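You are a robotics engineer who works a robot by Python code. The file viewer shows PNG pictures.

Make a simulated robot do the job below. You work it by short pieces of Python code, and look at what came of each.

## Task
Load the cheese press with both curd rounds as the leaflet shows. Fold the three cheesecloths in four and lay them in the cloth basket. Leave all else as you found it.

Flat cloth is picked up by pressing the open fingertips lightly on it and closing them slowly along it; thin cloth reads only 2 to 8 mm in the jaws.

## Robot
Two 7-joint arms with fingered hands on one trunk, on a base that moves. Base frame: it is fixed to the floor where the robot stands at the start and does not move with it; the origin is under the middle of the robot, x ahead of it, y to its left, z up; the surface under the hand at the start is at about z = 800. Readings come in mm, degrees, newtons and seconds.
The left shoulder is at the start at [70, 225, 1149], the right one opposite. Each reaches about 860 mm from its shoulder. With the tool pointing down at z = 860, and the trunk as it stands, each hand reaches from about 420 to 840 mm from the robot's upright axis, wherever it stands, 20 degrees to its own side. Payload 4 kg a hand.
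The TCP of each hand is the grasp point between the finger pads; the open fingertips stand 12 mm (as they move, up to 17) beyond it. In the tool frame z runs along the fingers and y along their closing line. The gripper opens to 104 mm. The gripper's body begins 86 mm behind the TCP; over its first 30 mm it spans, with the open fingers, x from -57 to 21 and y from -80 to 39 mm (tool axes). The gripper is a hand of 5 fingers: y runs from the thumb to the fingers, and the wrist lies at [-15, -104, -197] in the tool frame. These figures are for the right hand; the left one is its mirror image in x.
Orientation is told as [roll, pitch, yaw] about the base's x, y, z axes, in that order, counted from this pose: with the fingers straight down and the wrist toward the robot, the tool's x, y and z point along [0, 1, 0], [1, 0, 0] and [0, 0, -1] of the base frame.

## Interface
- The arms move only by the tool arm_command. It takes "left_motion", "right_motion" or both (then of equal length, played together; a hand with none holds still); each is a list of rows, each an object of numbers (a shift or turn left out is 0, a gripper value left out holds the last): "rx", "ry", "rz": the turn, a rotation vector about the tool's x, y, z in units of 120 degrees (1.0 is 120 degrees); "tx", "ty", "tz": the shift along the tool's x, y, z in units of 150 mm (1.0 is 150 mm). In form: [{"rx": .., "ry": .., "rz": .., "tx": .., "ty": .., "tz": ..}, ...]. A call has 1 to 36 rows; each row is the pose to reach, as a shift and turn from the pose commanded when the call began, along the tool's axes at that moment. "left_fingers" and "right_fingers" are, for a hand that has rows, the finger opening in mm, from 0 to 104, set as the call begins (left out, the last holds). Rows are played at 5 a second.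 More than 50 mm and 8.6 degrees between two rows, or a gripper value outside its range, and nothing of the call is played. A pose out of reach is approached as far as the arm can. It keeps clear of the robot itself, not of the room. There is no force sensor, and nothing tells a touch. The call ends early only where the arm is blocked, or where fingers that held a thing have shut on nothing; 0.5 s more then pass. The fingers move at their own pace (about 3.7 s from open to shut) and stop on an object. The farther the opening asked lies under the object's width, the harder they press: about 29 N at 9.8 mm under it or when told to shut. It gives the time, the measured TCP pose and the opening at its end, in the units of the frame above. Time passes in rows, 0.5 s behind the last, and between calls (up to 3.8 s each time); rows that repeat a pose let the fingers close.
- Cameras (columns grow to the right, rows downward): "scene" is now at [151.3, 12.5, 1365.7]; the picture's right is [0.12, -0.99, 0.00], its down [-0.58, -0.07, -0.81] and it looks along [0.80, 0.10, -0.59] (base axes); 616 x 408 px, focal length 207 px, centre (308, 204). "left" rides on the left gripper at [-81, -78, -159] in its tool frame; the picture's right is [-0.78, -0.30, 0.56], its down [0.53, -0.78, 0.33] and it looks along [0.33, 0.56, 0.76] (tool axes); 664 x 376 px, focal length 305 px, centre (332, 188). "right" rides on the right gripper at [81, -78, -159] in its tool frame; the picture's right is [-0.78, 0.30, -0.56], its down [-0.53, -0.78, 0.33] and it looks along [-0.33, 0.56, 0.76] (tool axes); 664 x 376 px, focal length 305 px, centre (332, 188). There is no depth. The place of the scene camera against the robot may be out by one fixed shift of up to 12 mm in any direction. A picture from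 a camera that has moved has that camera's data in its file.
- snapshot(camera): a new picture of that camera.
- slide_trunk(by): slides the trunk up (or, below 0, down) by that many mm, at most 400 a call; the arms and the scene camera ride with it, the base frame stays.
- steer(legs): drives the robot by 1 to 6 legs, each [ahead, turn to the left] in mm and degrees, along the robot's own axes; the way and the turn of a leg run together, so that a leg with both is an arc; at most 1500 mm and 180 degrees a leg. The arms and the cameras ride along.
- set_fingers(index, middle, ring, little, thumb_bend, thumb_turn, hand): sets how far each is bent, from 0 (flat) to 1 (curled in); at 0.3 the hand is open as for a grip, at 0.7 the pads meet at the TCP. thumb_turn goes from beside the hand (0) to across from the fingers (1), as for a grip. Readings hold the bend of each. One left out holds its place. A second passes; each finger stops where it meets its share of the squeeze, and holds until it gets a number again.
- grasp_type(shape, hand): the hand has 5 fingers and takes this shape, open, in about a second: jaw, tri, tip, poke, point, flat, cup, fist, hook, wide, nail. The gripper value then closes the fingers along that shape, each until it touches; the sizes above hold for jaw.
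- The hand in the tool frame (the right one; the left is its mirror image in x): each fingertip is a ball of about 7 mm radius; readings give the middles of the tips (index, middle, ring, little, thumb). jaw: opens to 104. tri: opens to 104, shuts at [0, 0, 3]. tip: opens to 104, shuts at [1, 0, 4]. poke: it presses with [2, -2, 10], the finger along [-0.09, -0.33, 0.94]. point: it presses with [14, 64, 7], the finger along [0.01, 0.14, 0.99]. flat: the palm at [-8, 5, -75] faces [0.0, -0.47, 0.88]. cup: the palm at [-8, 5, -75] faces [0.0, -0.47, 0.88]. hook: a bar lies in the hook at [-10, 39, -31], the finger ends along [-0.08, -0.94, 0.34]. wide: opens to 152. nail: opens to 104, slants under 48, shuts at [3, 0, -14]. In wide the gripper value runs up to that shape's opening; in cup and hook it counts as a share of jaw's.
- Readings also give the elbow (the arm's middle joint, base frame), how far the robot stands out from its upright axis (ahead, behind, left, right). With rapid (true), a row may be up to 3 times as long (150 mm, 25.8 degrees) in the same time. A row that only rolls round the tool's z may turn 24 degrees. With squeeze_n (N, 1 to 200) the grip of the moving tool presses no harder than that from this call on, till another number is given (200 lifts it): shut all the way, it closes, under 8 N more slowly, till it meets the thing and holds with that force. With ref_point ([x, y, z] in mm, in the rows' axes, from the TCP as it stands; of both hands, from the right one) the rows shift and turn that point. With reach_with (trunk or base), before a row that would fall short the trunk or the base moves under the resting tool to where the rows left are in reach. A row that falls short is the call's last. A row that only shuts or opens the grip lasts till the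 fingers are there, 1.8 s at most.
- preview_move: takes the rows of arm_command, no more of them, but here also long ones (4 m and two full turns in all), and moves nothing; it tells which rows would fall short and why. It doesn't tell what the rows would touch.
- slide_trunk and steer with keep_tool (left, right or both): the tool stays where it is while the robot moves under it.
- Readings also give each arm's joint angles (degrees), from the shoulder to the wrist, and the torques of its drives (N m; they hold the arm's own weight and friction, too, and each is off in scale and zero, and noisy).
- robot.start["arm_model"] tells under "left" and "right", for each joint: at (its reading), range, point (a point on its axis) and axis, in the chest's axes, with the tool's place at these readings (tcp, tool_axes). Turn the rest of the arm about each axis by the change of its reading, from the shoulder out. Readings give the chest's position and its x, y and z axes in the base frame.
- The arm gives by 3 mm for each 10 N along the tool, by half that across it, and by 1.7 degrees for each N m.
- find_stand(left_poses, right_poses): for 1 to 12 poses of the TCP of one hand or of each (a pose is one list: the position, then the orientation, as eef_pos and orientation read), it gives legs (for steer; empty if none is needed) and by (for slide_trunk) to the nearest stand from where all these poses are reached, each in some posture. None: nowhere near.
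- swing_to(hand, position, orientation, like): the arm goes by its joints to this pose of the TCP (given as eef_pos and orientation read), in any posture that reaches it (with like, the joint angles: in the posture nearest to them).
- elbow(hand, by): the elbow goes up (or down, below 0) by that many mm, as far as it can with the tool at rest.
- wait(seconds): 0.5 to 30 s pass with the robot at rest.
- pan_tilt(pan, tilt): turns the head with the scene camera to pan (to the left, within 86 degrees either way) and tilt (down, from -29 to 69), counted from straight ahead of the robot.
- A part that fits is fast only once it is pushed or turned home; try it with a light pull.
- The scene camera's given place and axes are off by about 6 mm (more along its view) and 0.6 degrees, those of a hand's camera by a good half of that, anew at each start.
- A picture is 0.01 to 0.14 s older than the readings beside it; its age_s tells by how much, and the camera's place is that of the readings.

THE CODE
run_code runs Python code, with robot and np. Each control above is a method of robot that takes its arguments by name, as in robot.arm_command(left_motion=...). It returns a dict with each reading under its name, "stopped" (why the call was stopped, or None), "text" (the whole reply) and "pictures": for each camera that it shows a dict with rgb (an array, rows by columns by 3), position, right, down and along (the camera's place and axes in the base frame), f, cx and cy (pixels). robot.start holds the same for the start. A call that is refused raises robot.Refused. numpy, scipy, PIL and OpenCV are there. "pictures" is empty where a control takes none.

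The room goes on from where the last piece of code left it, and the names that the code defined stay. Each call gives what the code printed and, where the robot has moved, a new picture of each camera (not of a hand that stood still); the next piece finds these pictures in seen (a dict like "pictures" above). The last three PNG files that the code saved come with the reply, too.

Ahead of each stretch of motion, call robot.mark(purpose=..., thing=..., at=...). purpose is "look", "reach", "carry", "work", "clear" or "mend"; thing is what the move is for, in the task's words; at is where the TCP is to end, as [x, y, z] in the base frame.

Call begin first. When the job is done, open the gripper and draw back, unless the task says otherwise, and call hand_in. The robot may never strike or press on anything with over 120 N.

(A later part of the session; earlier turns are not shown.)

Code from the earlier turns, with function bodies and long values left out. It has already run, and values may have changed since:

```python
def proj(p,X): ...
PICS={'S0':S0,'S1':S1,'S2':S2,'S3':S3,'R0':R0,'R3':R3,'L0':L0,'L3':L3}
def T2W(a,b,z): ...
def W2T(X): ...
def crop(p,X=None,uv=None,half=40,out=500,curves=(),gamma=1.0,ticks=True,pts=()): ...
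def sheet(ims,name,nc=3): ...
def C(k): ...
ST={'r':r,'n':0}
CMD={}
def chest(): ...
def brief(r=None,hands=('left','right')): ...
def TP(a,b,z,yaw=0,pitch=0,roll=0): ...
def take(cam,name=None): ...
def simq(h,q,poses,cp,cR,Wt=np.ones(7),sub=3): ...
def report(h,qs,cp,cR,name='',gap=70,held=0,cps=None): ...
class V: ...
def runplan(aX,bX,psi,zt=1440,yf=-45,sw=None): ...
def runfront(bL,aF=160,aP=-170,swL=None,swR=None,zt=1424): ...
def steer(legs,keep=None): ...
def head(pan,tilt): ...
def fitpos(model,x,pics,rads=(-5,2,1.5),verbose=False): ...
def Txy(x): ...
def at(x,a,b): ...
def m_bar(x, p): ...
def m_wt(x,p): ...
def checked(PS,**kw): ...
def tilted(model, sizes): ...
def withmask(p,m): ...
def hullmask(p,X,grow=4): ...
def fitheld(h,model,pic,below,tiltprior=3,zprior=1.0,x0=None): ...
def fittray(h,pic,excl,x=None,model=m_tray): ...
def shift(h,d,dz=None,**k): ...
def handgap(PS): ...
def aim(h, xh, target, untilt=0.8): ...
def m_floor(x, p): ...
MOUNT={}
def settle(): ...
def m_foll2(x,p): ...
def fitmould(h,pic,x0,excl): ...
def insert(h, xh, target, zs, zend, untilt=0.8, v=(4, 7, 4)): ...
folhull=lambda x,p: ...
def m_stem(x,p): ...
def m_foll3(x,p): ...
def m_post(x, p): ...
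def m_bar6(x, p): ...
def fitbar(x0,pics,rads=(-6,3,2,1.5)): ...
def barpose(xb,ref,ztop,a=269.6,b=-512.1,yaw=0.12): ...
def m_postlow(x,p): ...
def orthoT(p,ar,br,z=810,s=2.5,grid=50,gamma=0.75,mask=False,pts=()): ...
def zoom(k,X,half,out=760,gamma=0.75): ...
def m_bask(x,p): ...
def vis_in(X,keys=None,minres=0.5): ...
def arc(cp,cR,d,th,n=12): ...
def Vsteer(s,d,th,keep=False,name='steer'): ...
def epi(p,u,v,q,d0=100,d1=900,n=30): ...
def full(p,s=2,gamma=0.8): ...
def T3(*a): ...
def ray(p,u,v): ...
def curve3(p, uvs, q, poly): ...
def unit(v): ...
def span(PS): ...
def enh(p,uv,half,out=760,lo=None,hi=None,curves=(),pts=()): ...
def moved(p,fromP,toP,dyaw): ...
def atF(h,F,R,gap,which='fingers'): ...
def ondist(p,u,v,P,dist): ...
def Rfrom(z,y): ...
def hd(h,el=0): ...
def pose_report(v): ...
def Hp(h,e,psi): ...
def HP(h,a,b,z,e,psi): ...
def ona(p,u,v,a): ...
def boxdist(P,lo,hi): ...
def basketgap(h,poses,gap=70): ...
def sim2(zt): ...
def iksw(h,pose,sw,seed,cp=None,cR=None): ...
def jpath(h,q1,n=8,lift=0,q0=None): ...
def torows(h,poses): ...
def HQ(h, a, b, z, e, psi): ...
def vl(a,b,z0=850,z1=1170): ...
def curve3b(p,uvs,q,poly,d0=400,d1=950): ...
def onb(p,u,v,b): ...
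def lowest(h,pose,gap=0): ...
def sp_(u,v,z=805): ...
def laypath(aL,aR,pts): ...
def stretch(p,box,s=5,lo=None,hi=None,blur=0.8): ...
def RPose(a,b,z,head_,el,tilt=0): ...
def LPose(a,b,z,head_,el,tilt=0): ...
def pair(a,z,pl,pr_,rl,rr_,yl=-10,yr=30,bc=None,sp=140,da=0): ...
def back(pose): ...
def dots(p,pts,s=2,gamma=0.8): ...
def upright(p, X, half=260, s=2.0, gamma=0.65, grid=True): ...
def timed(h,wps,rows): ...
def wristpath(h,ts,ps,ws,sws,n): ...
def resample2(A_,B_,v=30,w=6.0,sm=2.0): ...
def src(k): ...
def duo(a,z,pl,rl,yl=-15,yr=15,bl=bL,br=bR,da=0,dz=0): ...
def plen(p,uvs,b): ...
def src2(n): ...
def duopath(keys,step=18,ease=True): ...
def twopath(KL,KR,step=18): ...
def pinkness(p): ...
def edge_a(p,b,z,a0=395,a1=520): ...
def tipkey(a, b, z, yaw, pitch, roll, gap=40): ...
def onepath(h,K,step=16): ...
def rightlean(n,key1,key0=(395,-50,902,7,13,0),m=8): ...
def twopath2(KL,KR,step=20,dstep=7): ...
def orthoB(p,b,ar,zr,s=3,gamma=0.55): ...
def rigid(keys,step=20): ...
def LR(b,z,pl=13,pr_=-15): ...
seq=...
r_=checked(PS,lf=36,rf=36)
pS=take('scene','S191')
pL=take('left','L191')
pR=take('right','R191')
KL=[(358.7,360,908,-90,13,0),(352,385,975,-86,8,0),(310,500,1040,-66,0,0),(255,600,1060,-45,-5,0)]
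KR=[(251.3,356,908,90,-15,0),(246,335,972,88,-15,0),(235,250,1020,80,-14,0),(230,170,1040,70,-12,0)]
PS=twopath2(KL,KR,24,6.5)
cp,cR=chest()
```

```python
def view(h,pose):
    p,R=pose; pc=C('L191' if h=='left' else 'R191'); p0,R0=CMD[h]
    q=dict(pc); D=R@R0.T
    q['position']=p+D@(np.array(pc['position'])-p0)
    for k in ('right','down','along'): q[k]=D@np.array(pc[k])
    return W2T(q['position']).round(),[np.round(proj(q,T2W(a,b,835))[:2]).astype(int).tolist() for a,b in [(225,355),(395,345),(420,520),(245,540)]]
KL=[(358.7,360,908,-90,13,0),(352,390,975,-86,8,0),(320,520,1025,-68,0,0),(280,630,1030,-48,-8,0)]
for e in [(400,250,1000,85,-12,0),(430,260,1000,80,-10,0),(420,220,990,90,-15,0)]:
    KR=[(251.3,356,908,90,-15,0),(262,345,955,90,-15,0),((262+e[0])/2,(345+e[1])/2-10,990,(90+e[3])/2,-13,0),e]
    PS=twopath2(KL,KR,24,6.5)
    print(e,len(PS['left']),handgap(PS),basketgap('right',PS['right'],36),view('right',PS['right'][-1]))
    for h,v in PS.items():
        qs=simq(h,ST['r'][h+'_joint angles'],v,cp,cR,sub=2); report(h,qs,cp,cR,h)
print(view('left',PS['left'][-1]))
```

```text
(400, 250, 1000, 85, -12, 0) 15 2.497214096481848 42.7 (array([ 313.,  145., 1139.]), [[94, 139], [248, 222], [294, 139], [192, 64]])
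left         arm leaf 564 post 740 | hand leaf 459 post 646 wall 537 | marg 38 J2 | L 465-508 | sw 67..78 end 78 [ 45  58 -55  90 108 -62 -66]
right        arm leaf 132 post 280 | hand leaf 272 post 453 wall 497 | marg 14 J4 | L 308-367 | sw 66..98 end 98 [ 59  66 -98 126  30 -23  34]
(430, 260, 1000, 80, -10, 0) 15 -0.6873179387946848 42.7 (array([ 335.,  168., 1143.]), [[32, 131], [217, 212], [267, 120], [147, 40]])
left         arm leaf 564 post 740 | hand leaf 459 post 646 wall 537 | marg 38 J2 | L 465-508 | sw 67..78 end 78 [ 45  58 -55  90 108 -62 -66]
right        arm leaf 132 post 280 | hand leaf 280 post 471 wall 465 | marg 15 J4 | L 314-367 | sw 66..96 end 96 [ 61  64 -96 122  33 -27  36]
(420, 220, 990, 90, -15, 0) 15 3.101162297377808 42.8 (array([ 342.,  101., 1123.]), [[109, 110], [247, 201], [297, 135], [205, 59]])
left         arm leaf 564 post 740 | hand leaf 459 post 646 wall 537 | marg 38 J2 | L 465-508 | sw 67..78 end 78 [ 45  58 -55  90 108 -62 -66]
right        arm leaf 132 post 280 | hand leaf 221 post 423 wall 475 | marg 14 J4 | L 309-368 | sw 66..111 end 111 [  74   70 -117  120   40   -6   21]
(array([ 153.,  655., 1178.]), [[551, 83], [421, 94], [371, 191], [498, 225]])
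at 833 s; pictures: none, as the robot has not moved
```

```python
KL=[(358.7,360,908,-90,13,0),(362,395,962,-88,8,0),(340,520,1020,-72,0,0),(285,625,1035,-50,-6,0)]
KR=[(251.3,356,908,90,-15,0),(252,335,950,90,-15,0),(300,270,980,88,-14,0),(395,235,1000,85,-12,0)]
PS=twopath2(KL,KR,24,6.5); print(len(PS['left']),handgap(PS),basketgap('right',PS['right'],36),basketgap('left',PS['left'],36))
ok=handgap(PS)>15
for h,v in PS.items():
    qs=simq(h,ST['r'][h+'_joint angles'],v,cp,cR,sub=2); report(h,qs,cp,cR,h)
if ok:
    robot.mark(purpose='clear',thing='cloth basket: draw both hands back',at=list(map(float,PS['left'][-1][0])))
    r_=checked(PS)
```

```text
15 23.70507598388147 42.1 49.1
left         arm leaf 566 post 743 | hand leaf 460 post 648 wall 534 | marg 38 J2 | L 478-511 | sw 67..77 end 77 [ 47  56 -56  91 106 -64 -65]
right        arm leaf 131 post 267 | hand leaf 263 post 434 wall 502 | marg 11 J4 | L 292-366 | sw 66..100 end 100 [ 59  69 -99 127  28 -22  35]
left(15)     arm leaf 566 post 743 | hand leaf 460 post 648 wall 534 | marg 38 J2 | L 478-511 | sw 67..77 end 77 [ 47  56 -56  91 106 -64 -65]
right(15)    arm leaf 131 post 267 | hand leaf 263 post 434 wall 502 | marg 11 J4 | L 292-366 | sw 66..100 end 100 [ 59  69 -99 127  28 -22  35]
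t 836.4 chest [-49.1, 148.2, 1372.5] hd 45.05
left T [ 285.4  625.1 1035.3] oriT [  0.1  -6.2 -49.9] err [0.4 0.1 0.3] gap 37.0 q [ 47  56 -56  91 106 -64 -65] elbT [ -90  688 1247]
right T [ 395.3  235.6 1000. ] oriT [  0.2 -12.2  85.1] err [0.3 0.6 0. ] gap 35.4 q [ 58  69 -99 127  29 -21  34] elbT [ 421 -192 1298]
at 836 s; pictures: scene, right, left
```

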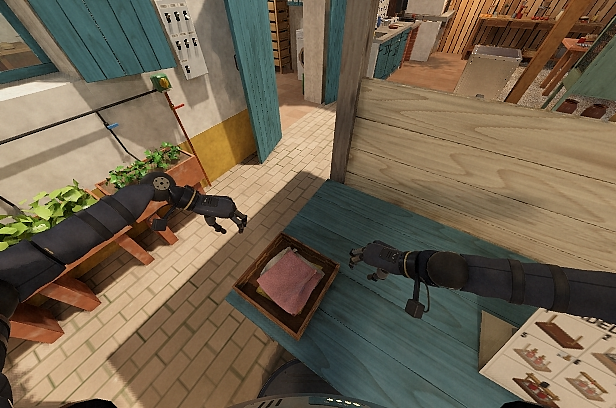

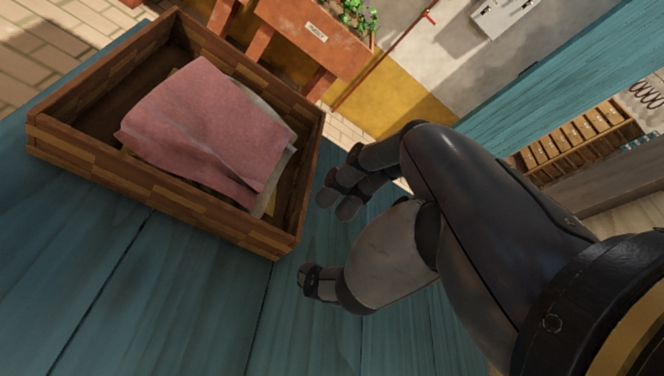

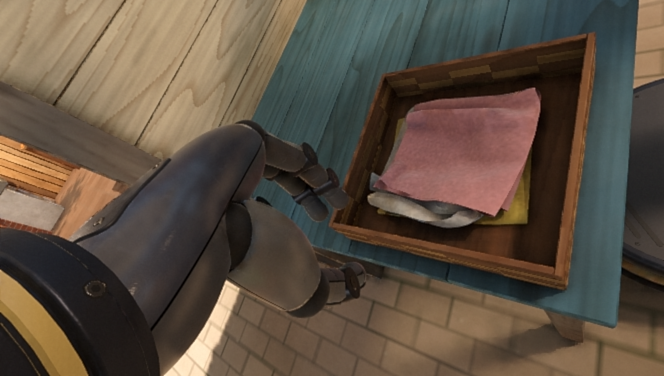

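```python
pS=take('scene','S192'); pL=take('left','L192'); pR=take('right','R192')
crop(pL,uv=(455,158),half=100,out=1300,gamma=0.55).save('l.png'); crop(pR,uv=(207,135),half=105,out=1300,gamma=0.5).save('r.png')
sheet([orthoT(p,(180,460),(310,590),z=835,s=2.3,gamma=0.6) for p in (pS,pL,pR)],'a.png',3)
```

```text
at 836 s; pictures: l.png, r.png, a.png
```

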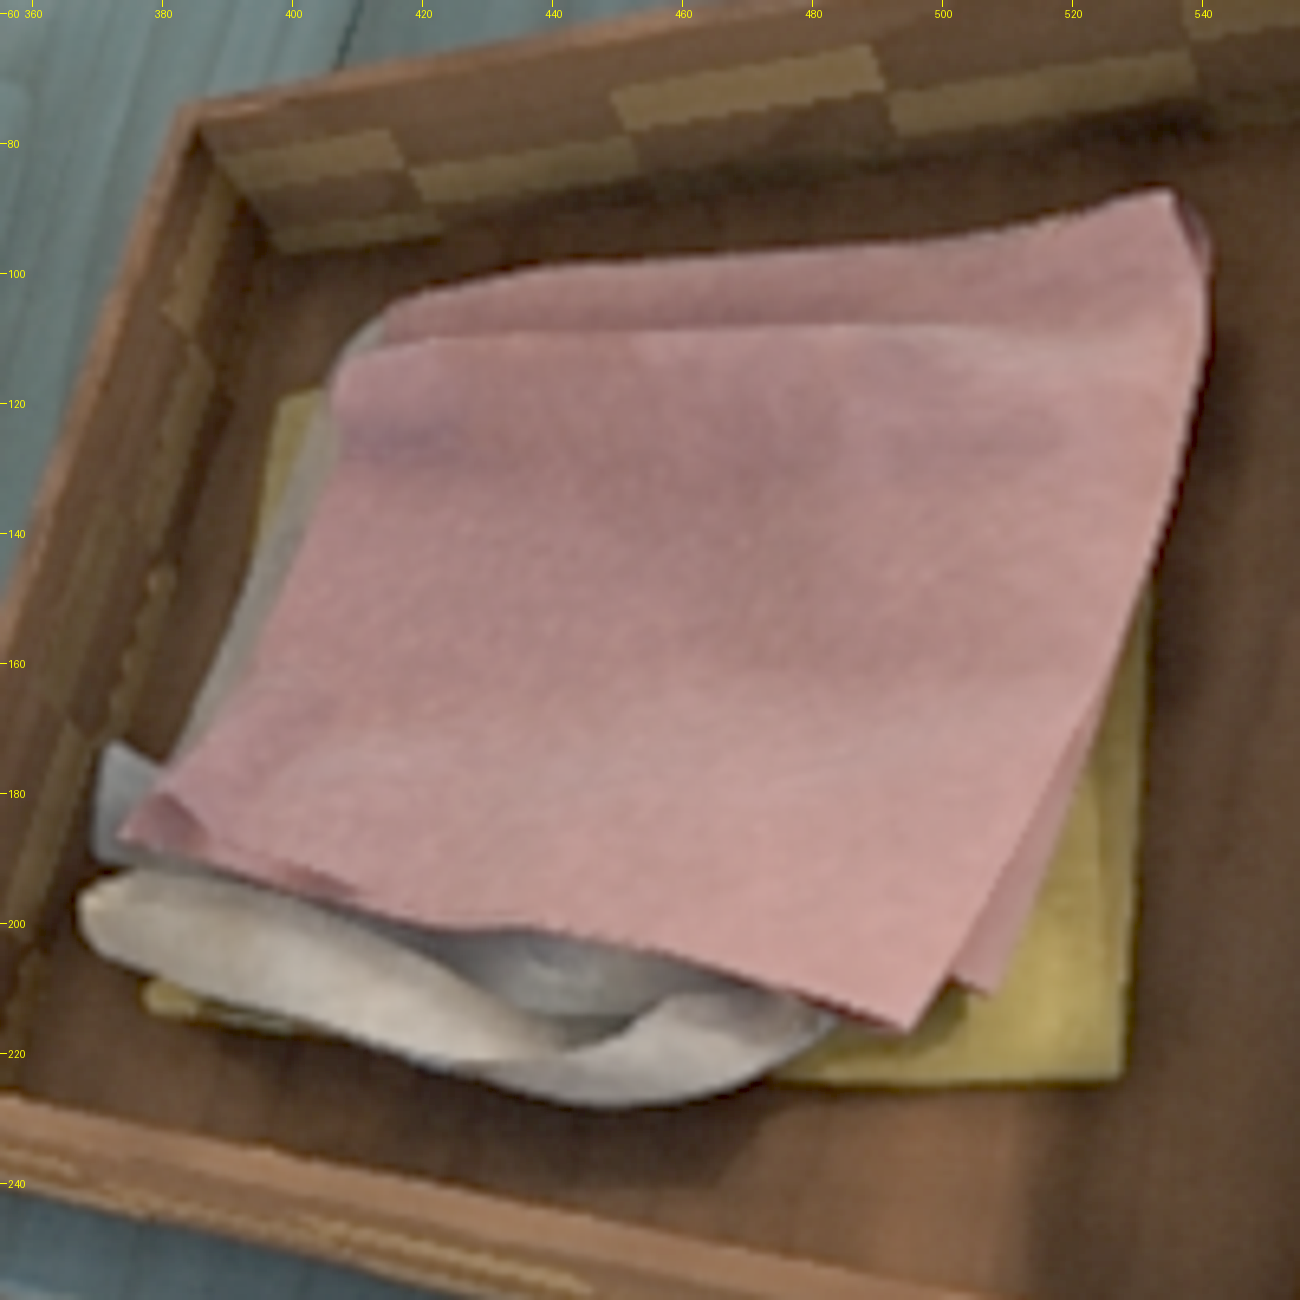

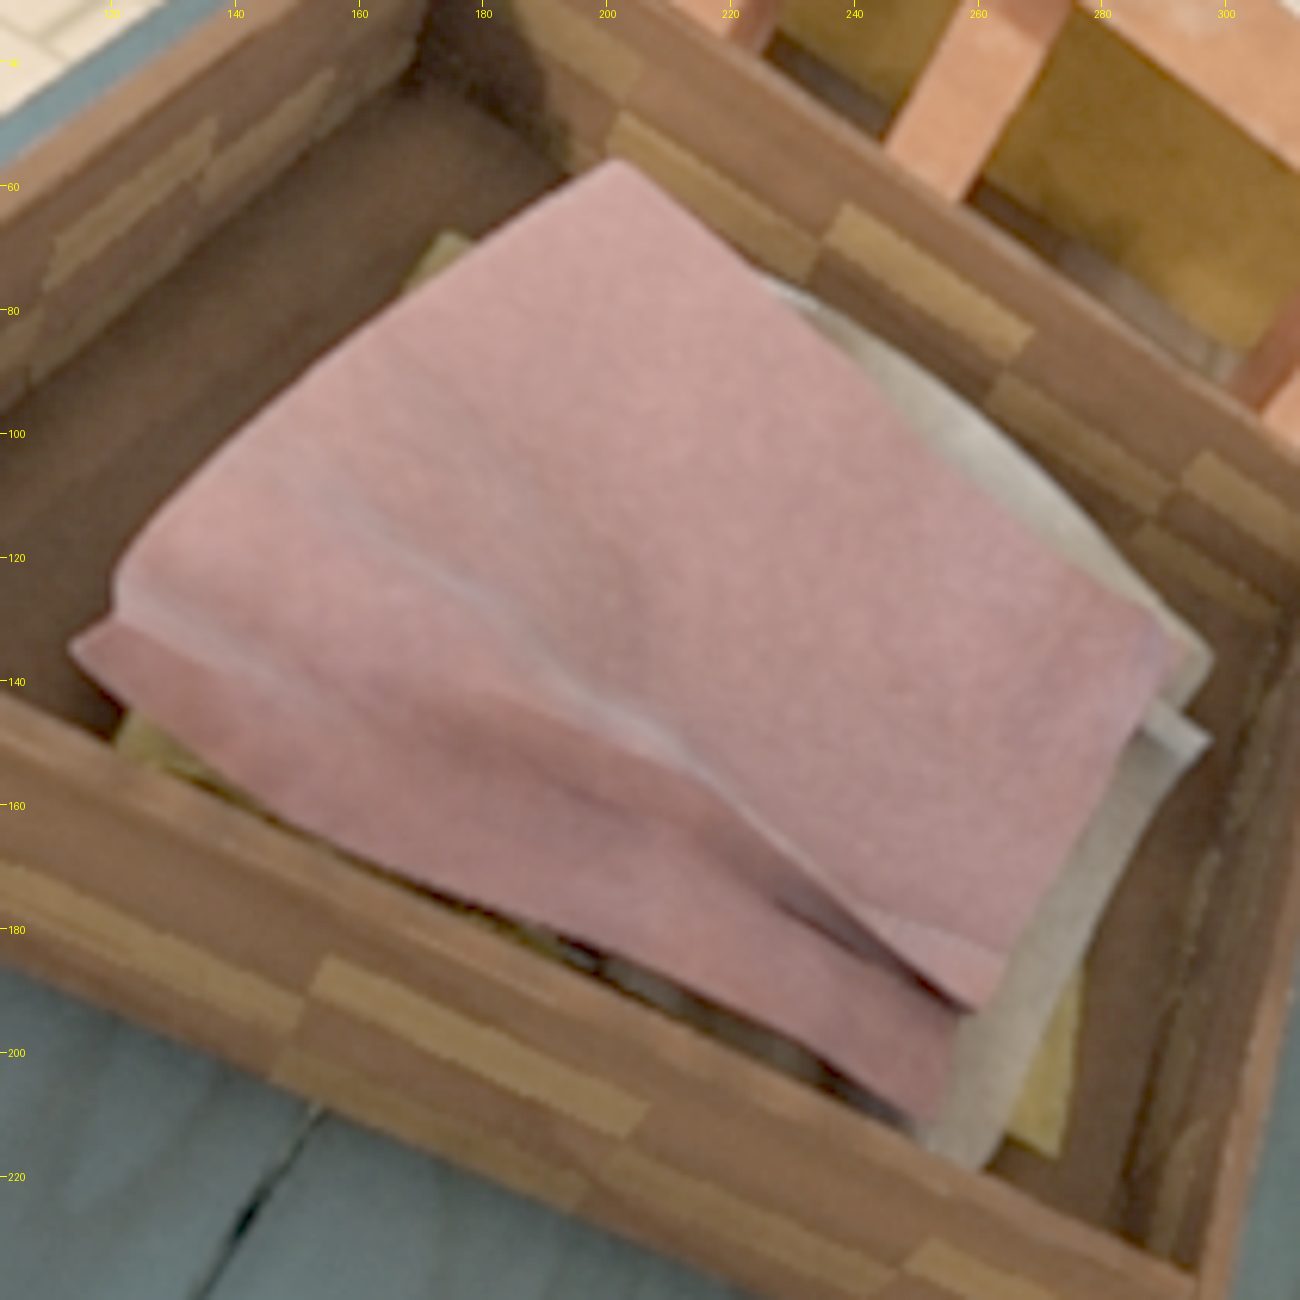

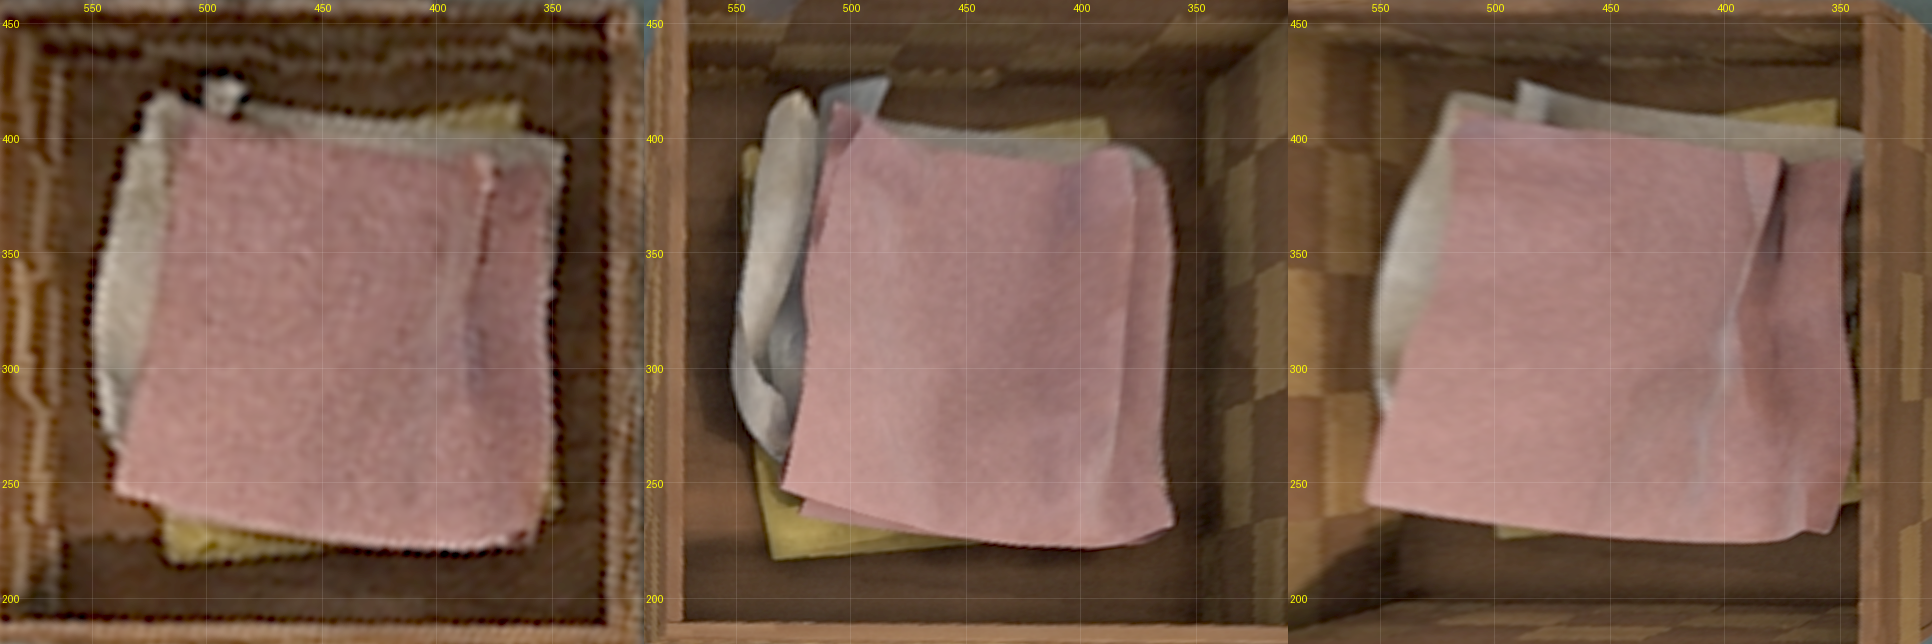

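```python
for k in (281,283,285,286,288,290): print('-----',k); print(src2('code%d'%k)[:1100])
ims=[]
for n in ('S125','L125','R125','S127','L127','R127','S189','L189','R189'):
    ims.append(orthoT(C(n),(180,460),(310,590),z=828,s=2.3,gamma=0.6))
sheet(ims,'a.png',3)
sheet([full(C('L127'),1.5,0.55),full(C('R127'),1.5,0.55),full(C('L126'),1.5,0.55),full(C('R126'),1.5,0.55)],'b.png',2)
```

```text
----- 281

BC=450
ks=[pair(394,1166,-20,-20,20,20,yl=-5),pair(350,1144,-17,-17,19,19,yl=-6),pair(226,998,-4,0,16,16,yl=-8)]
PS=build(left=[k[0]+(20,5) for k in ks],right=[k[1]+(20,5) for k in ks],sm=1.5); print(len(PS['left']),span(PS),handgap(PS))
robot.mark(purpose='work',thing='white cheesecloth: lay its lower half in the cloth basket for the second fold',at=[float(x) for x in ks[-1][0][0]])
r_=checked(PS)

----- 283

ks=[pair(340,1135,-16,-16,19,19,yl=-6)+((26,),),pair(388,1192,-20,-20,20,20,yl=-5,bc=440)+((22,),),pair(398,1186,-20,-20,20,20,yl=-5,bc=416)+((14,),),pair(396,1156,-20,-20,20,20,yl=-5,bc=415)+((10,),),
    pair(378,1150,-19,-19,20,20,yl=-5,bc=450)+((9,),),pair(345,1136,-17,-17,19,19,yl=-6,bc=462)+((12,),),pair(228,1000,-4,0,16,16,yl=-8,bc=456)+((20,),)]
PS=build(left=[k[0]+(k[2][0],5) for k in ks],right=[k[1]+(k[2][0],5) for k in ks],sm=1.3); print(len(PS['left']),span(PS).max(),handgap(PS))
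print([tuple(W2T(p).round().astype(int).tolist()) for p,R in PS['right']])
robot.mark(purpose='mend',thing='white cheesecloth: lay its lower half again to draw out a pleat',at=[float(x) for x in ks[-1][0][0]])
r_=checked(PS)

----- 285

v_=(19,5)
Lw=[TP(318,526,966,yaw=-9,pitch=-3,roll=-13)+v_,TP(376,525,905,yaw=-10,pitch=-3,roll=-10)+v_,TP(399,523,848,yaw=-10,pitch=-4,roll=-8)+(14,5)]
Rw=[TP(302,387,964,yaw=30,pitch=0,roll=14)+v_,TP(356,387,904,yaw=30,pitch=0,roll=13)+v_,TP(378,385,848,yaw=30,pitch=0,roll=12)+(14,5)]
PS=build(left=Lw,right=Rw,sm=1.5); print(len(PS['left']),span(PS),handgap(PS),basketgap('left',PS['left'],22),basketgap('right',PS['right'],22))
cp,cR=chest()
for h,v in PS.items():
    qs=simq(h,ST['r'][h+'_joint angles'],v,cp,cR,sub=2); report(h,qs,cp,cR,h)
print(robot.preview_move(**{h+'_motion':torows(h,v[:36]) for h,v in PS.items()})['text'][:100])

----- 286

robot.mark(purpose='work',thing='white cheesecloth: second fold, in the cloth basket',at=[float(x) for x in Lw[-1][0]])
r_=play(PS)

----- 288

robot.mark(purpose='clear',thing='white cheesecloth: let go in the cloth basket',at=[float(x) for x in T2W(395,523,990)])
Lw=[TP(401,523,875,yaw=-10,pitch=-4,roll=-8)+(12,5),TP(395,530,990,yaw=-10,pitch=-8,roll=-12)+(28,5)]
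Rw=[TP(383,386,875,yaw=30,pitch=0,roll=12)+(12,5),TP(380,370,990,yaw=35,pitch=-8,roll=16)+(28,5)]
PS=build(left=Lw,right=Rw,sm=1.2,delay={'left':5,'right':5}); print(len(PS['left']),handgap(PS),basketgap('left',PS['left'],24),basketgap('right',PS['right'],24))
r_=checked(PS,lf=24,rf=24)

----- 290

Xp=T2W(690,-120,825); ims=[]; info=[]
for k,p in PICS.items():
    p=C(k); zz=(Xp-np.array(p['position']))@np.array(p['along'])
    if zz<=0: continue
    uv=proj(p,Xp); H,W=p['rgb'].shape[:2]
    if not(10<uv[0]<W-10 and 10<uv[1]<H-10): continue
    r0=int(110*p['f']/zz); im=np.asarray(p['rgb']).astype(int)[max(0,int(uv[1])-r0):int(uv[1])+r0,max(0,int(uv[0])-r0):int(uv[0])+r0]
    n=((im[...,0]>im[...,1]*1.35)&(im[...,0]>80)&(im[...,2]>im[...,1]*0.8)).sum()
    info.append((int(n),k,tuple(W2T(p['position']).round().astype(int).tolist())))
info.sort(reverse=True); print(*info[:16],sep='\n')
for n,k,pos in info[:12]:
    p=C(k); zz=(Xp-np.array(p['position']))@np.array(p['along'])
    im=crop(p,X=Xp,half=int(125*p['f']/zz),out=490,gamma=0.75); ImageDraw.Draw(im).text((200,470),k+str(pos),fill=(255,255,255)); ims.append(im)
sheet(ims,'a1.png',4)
at 836 s; pictures: a.png, b.png
```

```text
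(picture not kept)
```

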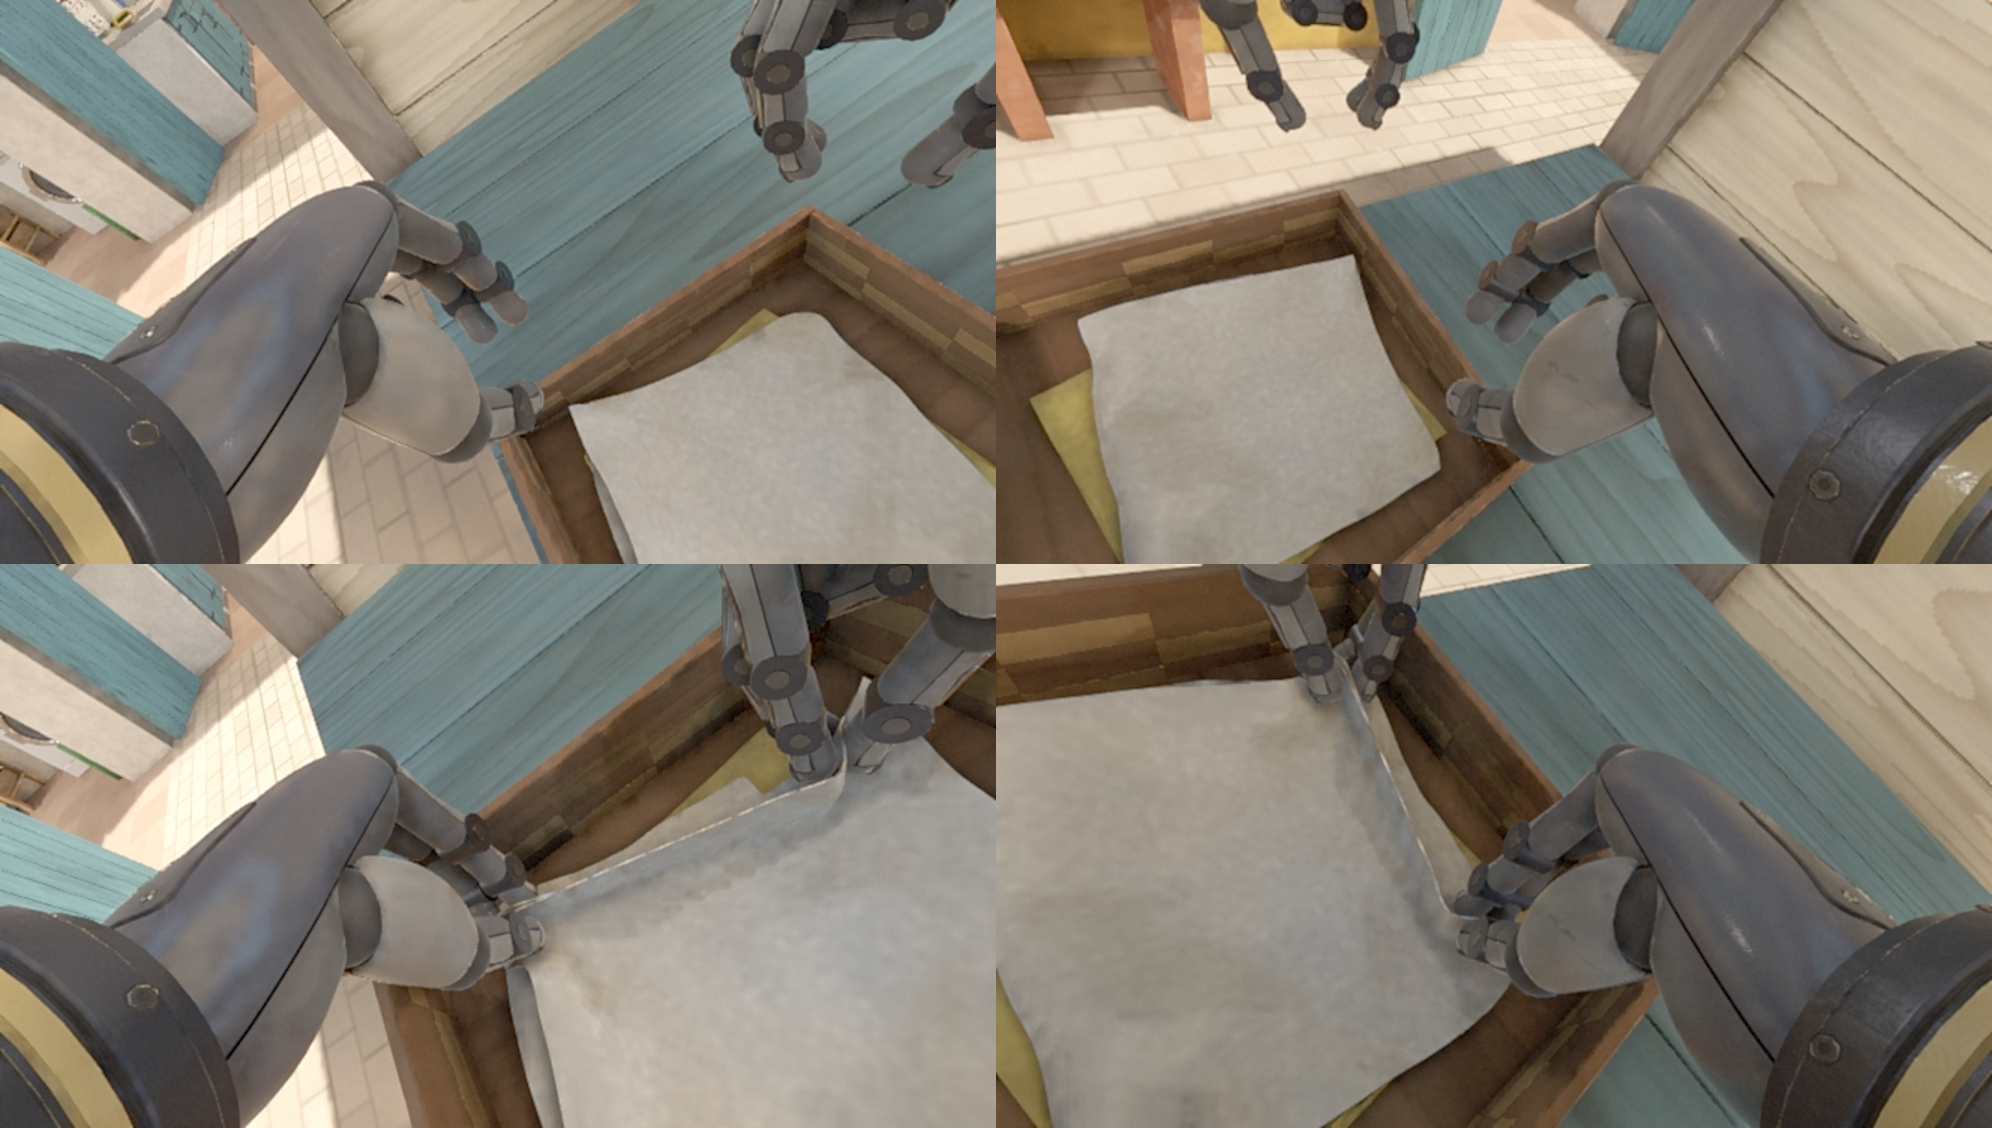

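```python
sheet([stretch(pL,(360,160,500,240),13,20,170,0.5)],'l.png',1)
sheet([stretch(pR,(215,65,310,170),9,20,170,0.5),stretch(pS,(250,242,310,300),16,30,200,0.3)],'r.png',2)
print('upper corner tip',T3((pL,372.5,172),(pR,297.5,149.5)))
print('lower loop end',T3((pL,368,196),(pR,298,136)))
print('pink far-left',T3((pL,373.5,186),(pR,294,133)), T3((pL,381,180),(pR,290,135)))
print('pink near-left',T3((pL,494.5,216.5),(pR,202,55.5)))
print('pink near-right',T3((pL,535,87),(pR,113.5,135)))
print('pink far-right',T3((pL,414,106),(pR,253,211)))
print('pink pleat far',T3((pL,408,114),(pR,260,193)))
print('yellow near-left',T3((pL,527.5,223.5),(pR,175,67.5)),'far-right',T3((pL,398,120),(pR,273,217)))
```

```text
upper corner tip (array([423.49, 484.61, 838.07]), np.float64(0.3))
lower loop end (array([421.09, 521.71, 832.37]), np.float64(0.2))
pink far-left (array([409.52, 509.28, 842.85]), np.float64(0.2)) (array([402.62, 498.77, 842.37]), np.float64(1.1))
pink near-left (array([244.71, 535.69, 849.73]), np.float64(0.2))
pink near-right (array([230.15, 357.21, 832.9 ]), np.float64(2.3))
pink far-right (array([395.58, 356.79, 821.8 ]), np.float64(0.9))
pink pleat far (array([394.19, 379.6 , 832.47]), np.float64(1.4))
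yellow near-left (array([220.65, 526.55, 812.55]), np.float64(0.5)) far-right (array([427.26, 371.54, 808.54]), np.float64(0.2))
at 836 s; pictures: l.png, r.png
```

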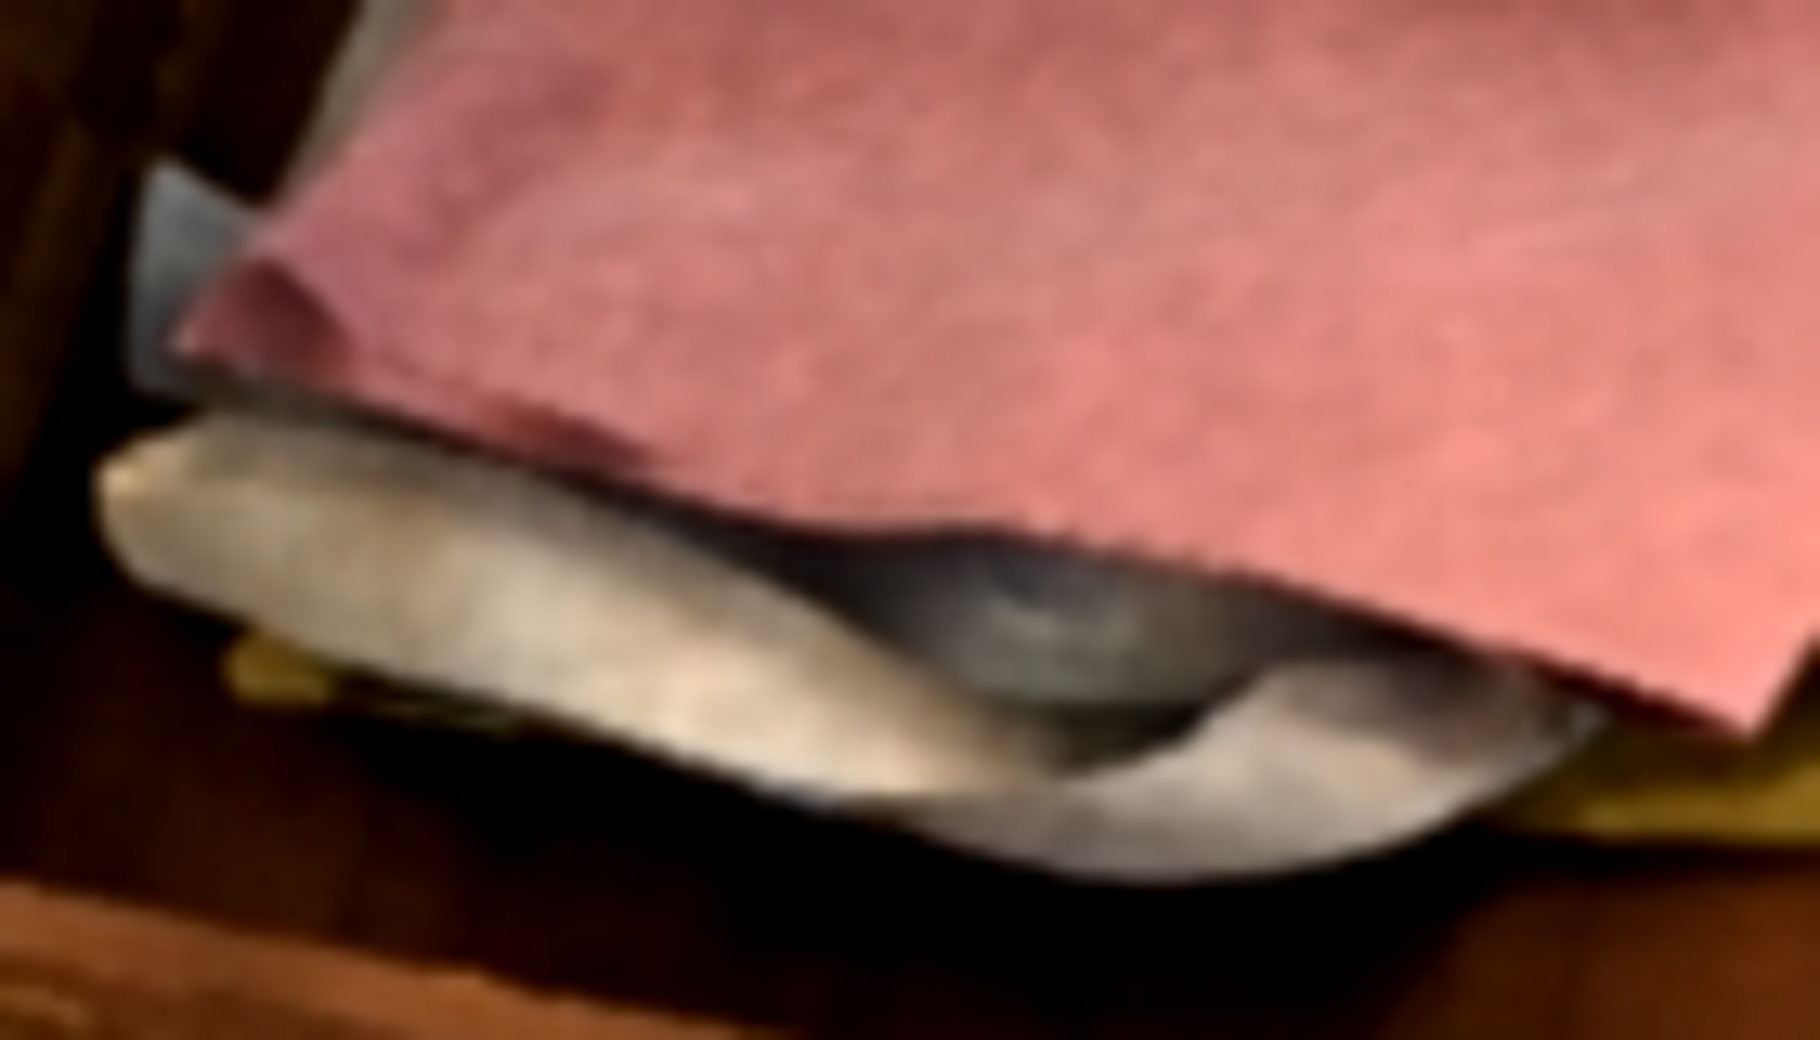

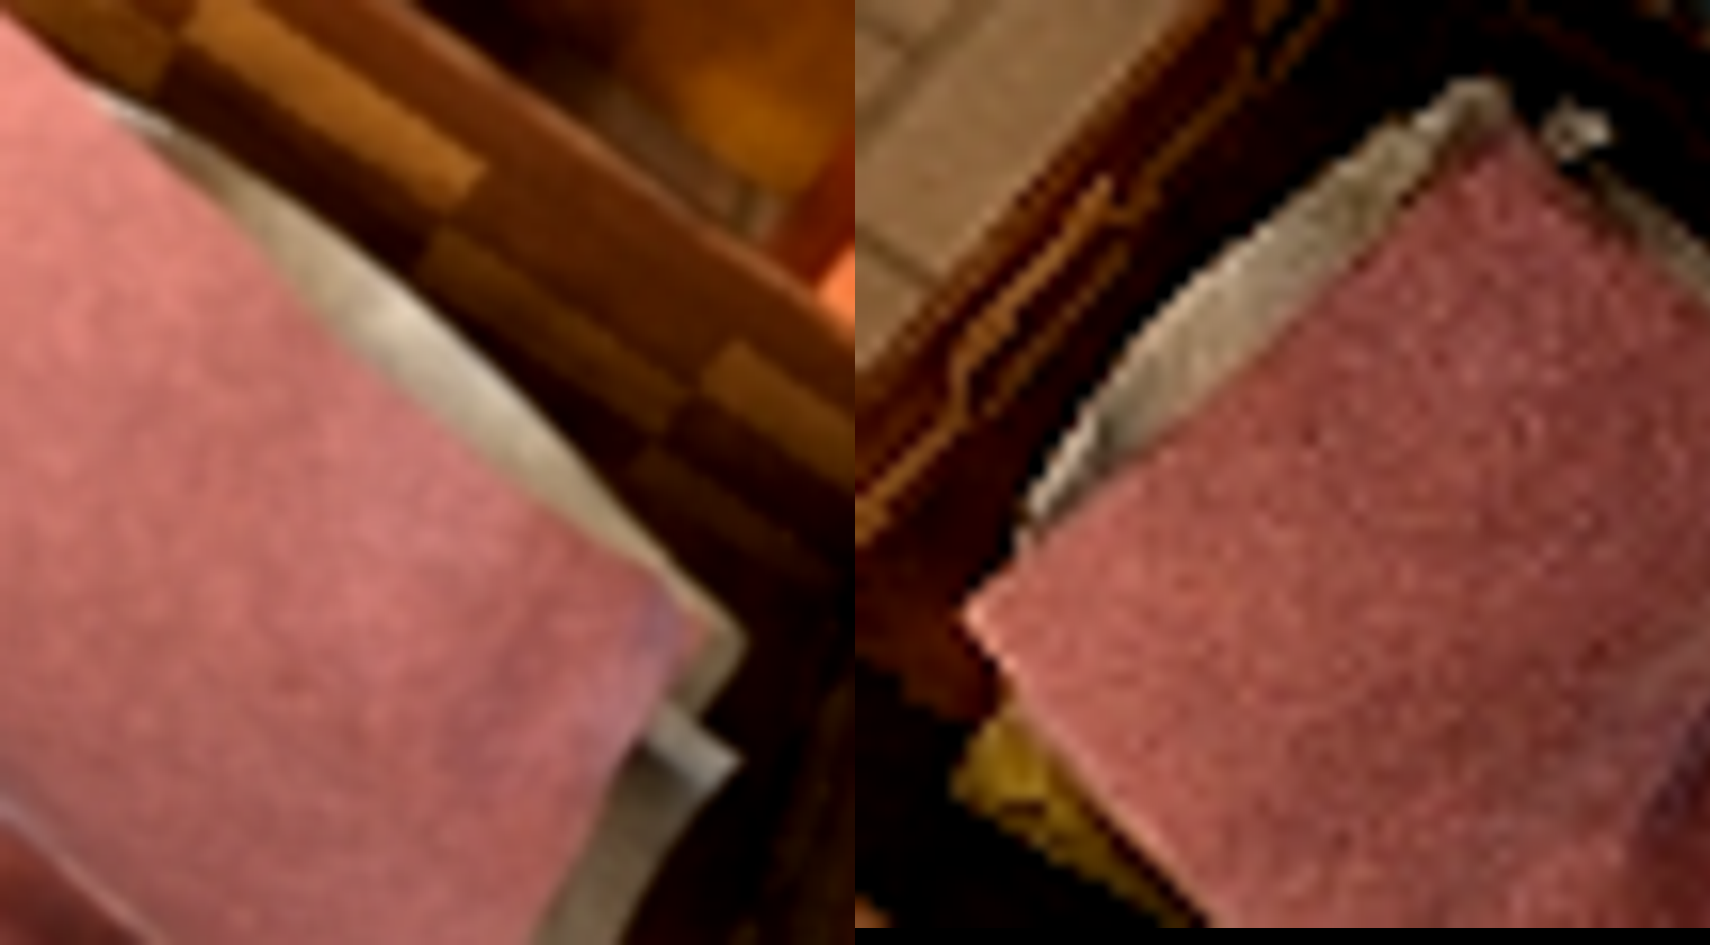

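```python
pS=take('scene','S193')
a_=crop(C('S188'),uv=(505,265),half=90,out=900,gamma=0.75); b_=crop(C('S163'),uv=(505,265),half=90,out=900,gamma=0.75)
sheet([a_,b_],'a.png',2)
full(pS,2,0.8).save('s.png')
names=[k for k in PICS if k.startswith('S')]; print(names[:6])
sheet([orthoT(C(n),(130,620),(-250,620),z=858,s=1.1,gamma=0.7) for n in (names[1],'S193')],'b.png',2)
brief(ST['r'])
```

```text
['S0', 'S1', 'S2', 'S3', 'S6', 'S8']
t 836.4 chest [-49.1, 148.2, 1372.5] hd 45.05
left T [ 285.4  625.1 1035.3] oriT [  0.1  -6.2 -49.9] err [0.4 0.1 0.3] gap 37.0 q [ 47  56 -56  91 106 -64 -65] elbT [ -90  688 1247]
right T [ 395.3  235.6 1000. ] oriT [  0.2 -12.2  85.1] err [0.3 0.6 0. ] gap 35.4 q [ 58  69 -99 127  29 -21  34] elbT [ 421 -192 1298]
at 836 s; pictures: a.png, s.png, b.png
```

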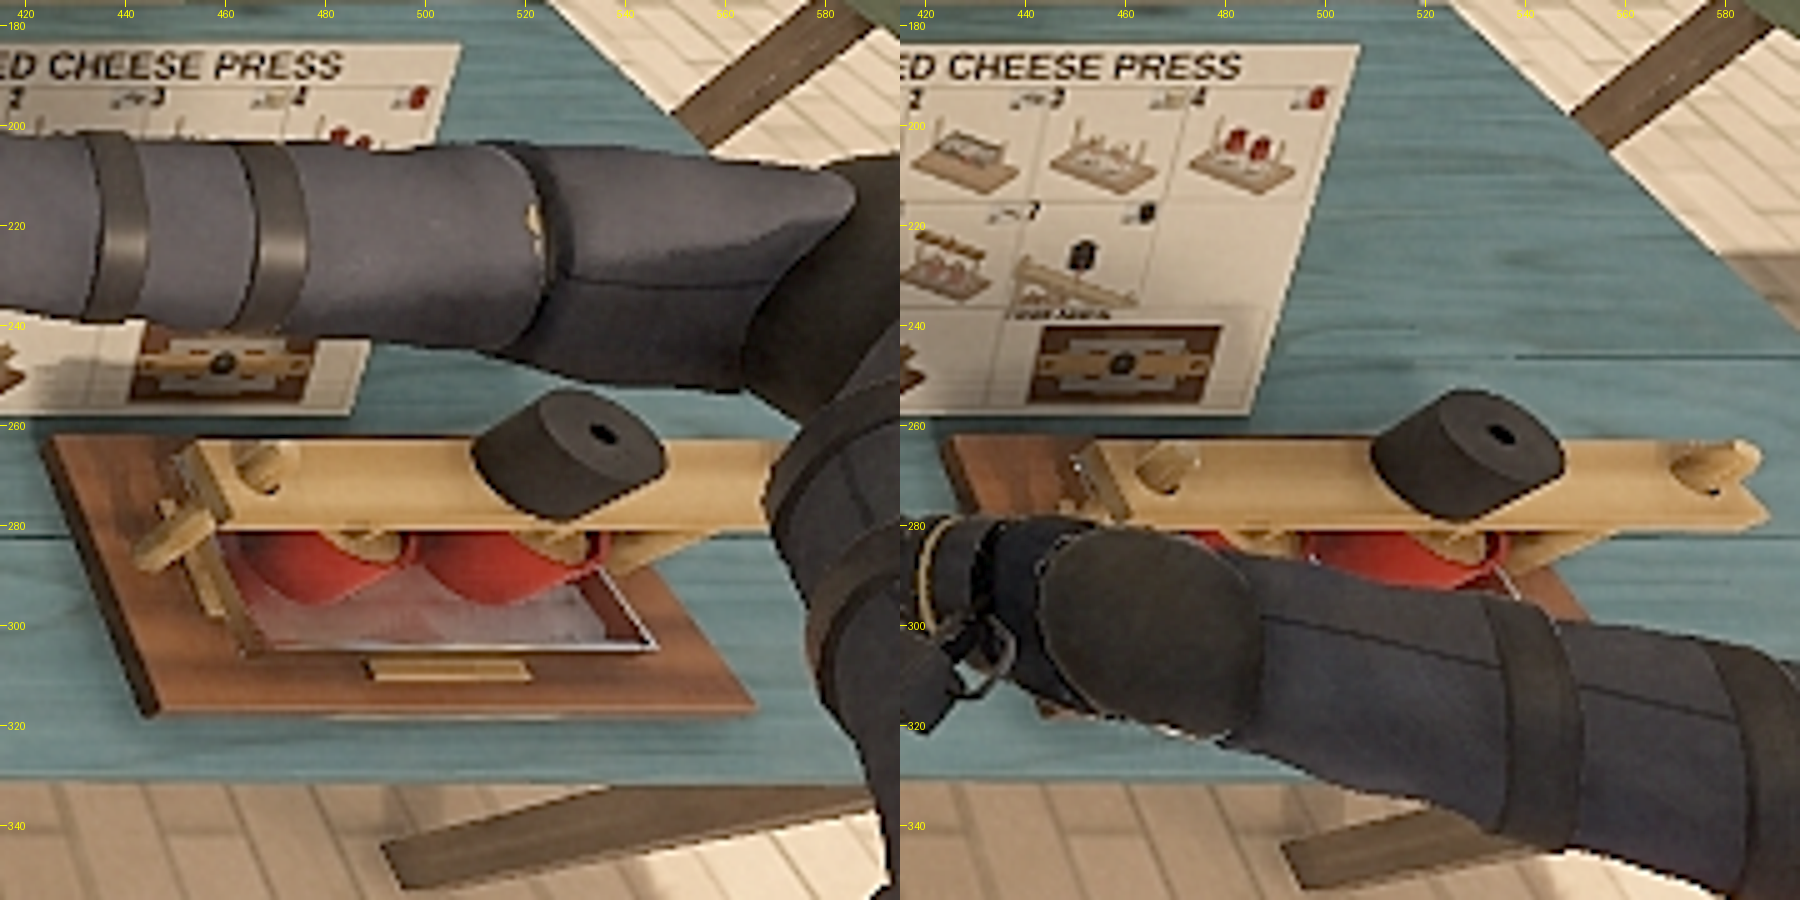

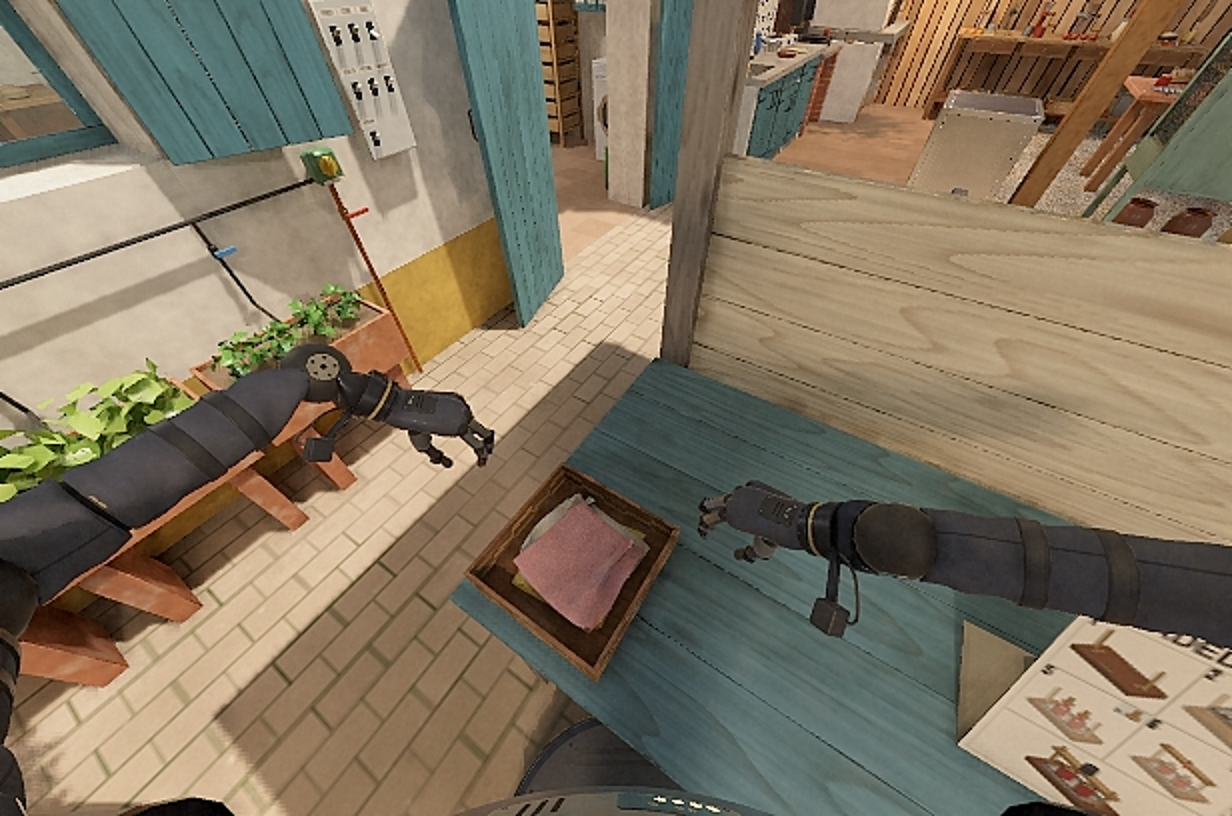

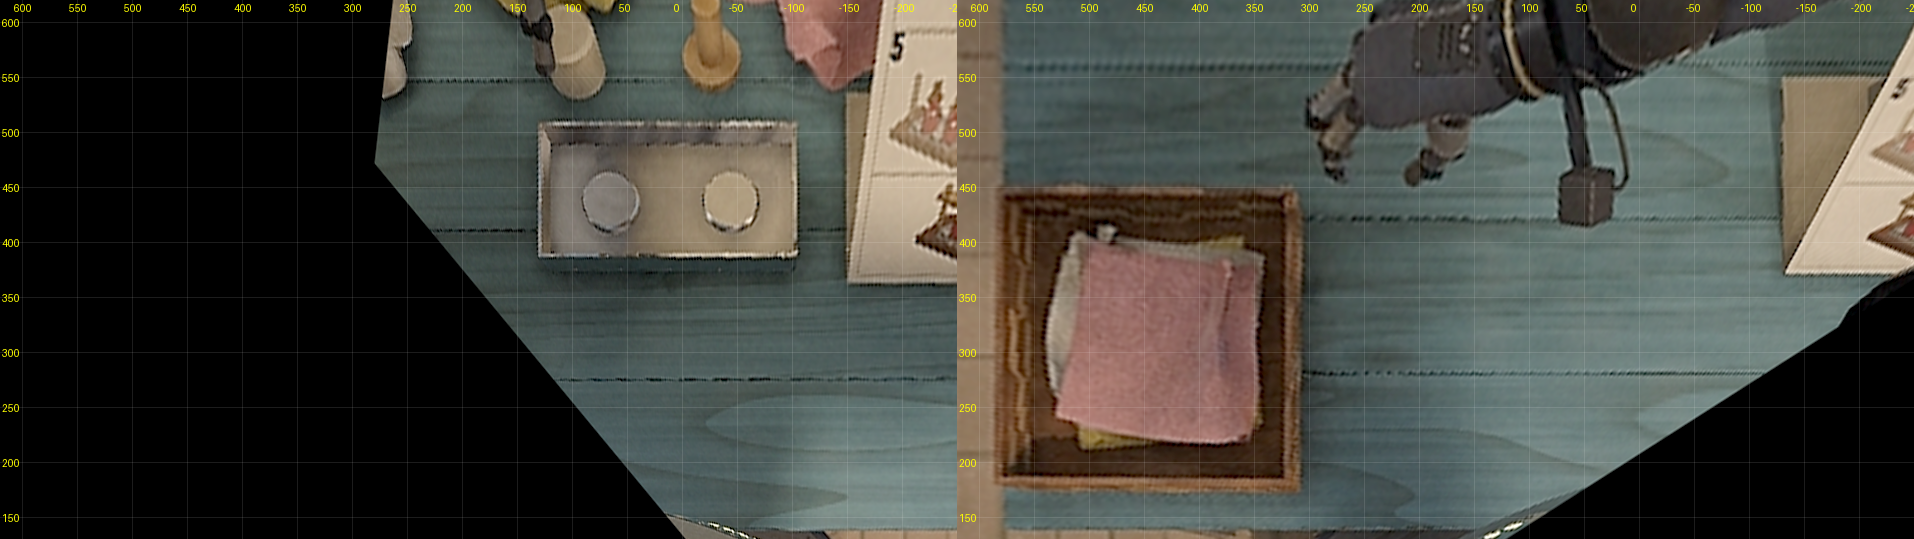

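```python
from PIL import Image
for c in ["scene","left","right"]:
    r = robot.snapshot(camera=c)
    p = r["pictures"][c]
    im = Image.fromarray(np.asarray(p["rgb"]).astype(np.uint8))
    im = im.resize((im.width*2, im.height*2), Image.LANCZOS)
    im.save(f"final_{c}.png")
print(r["text"][:1500])
```

```text
taken
at 836 s; pictures: final_scene.png, final_left.png, final_right.png
```

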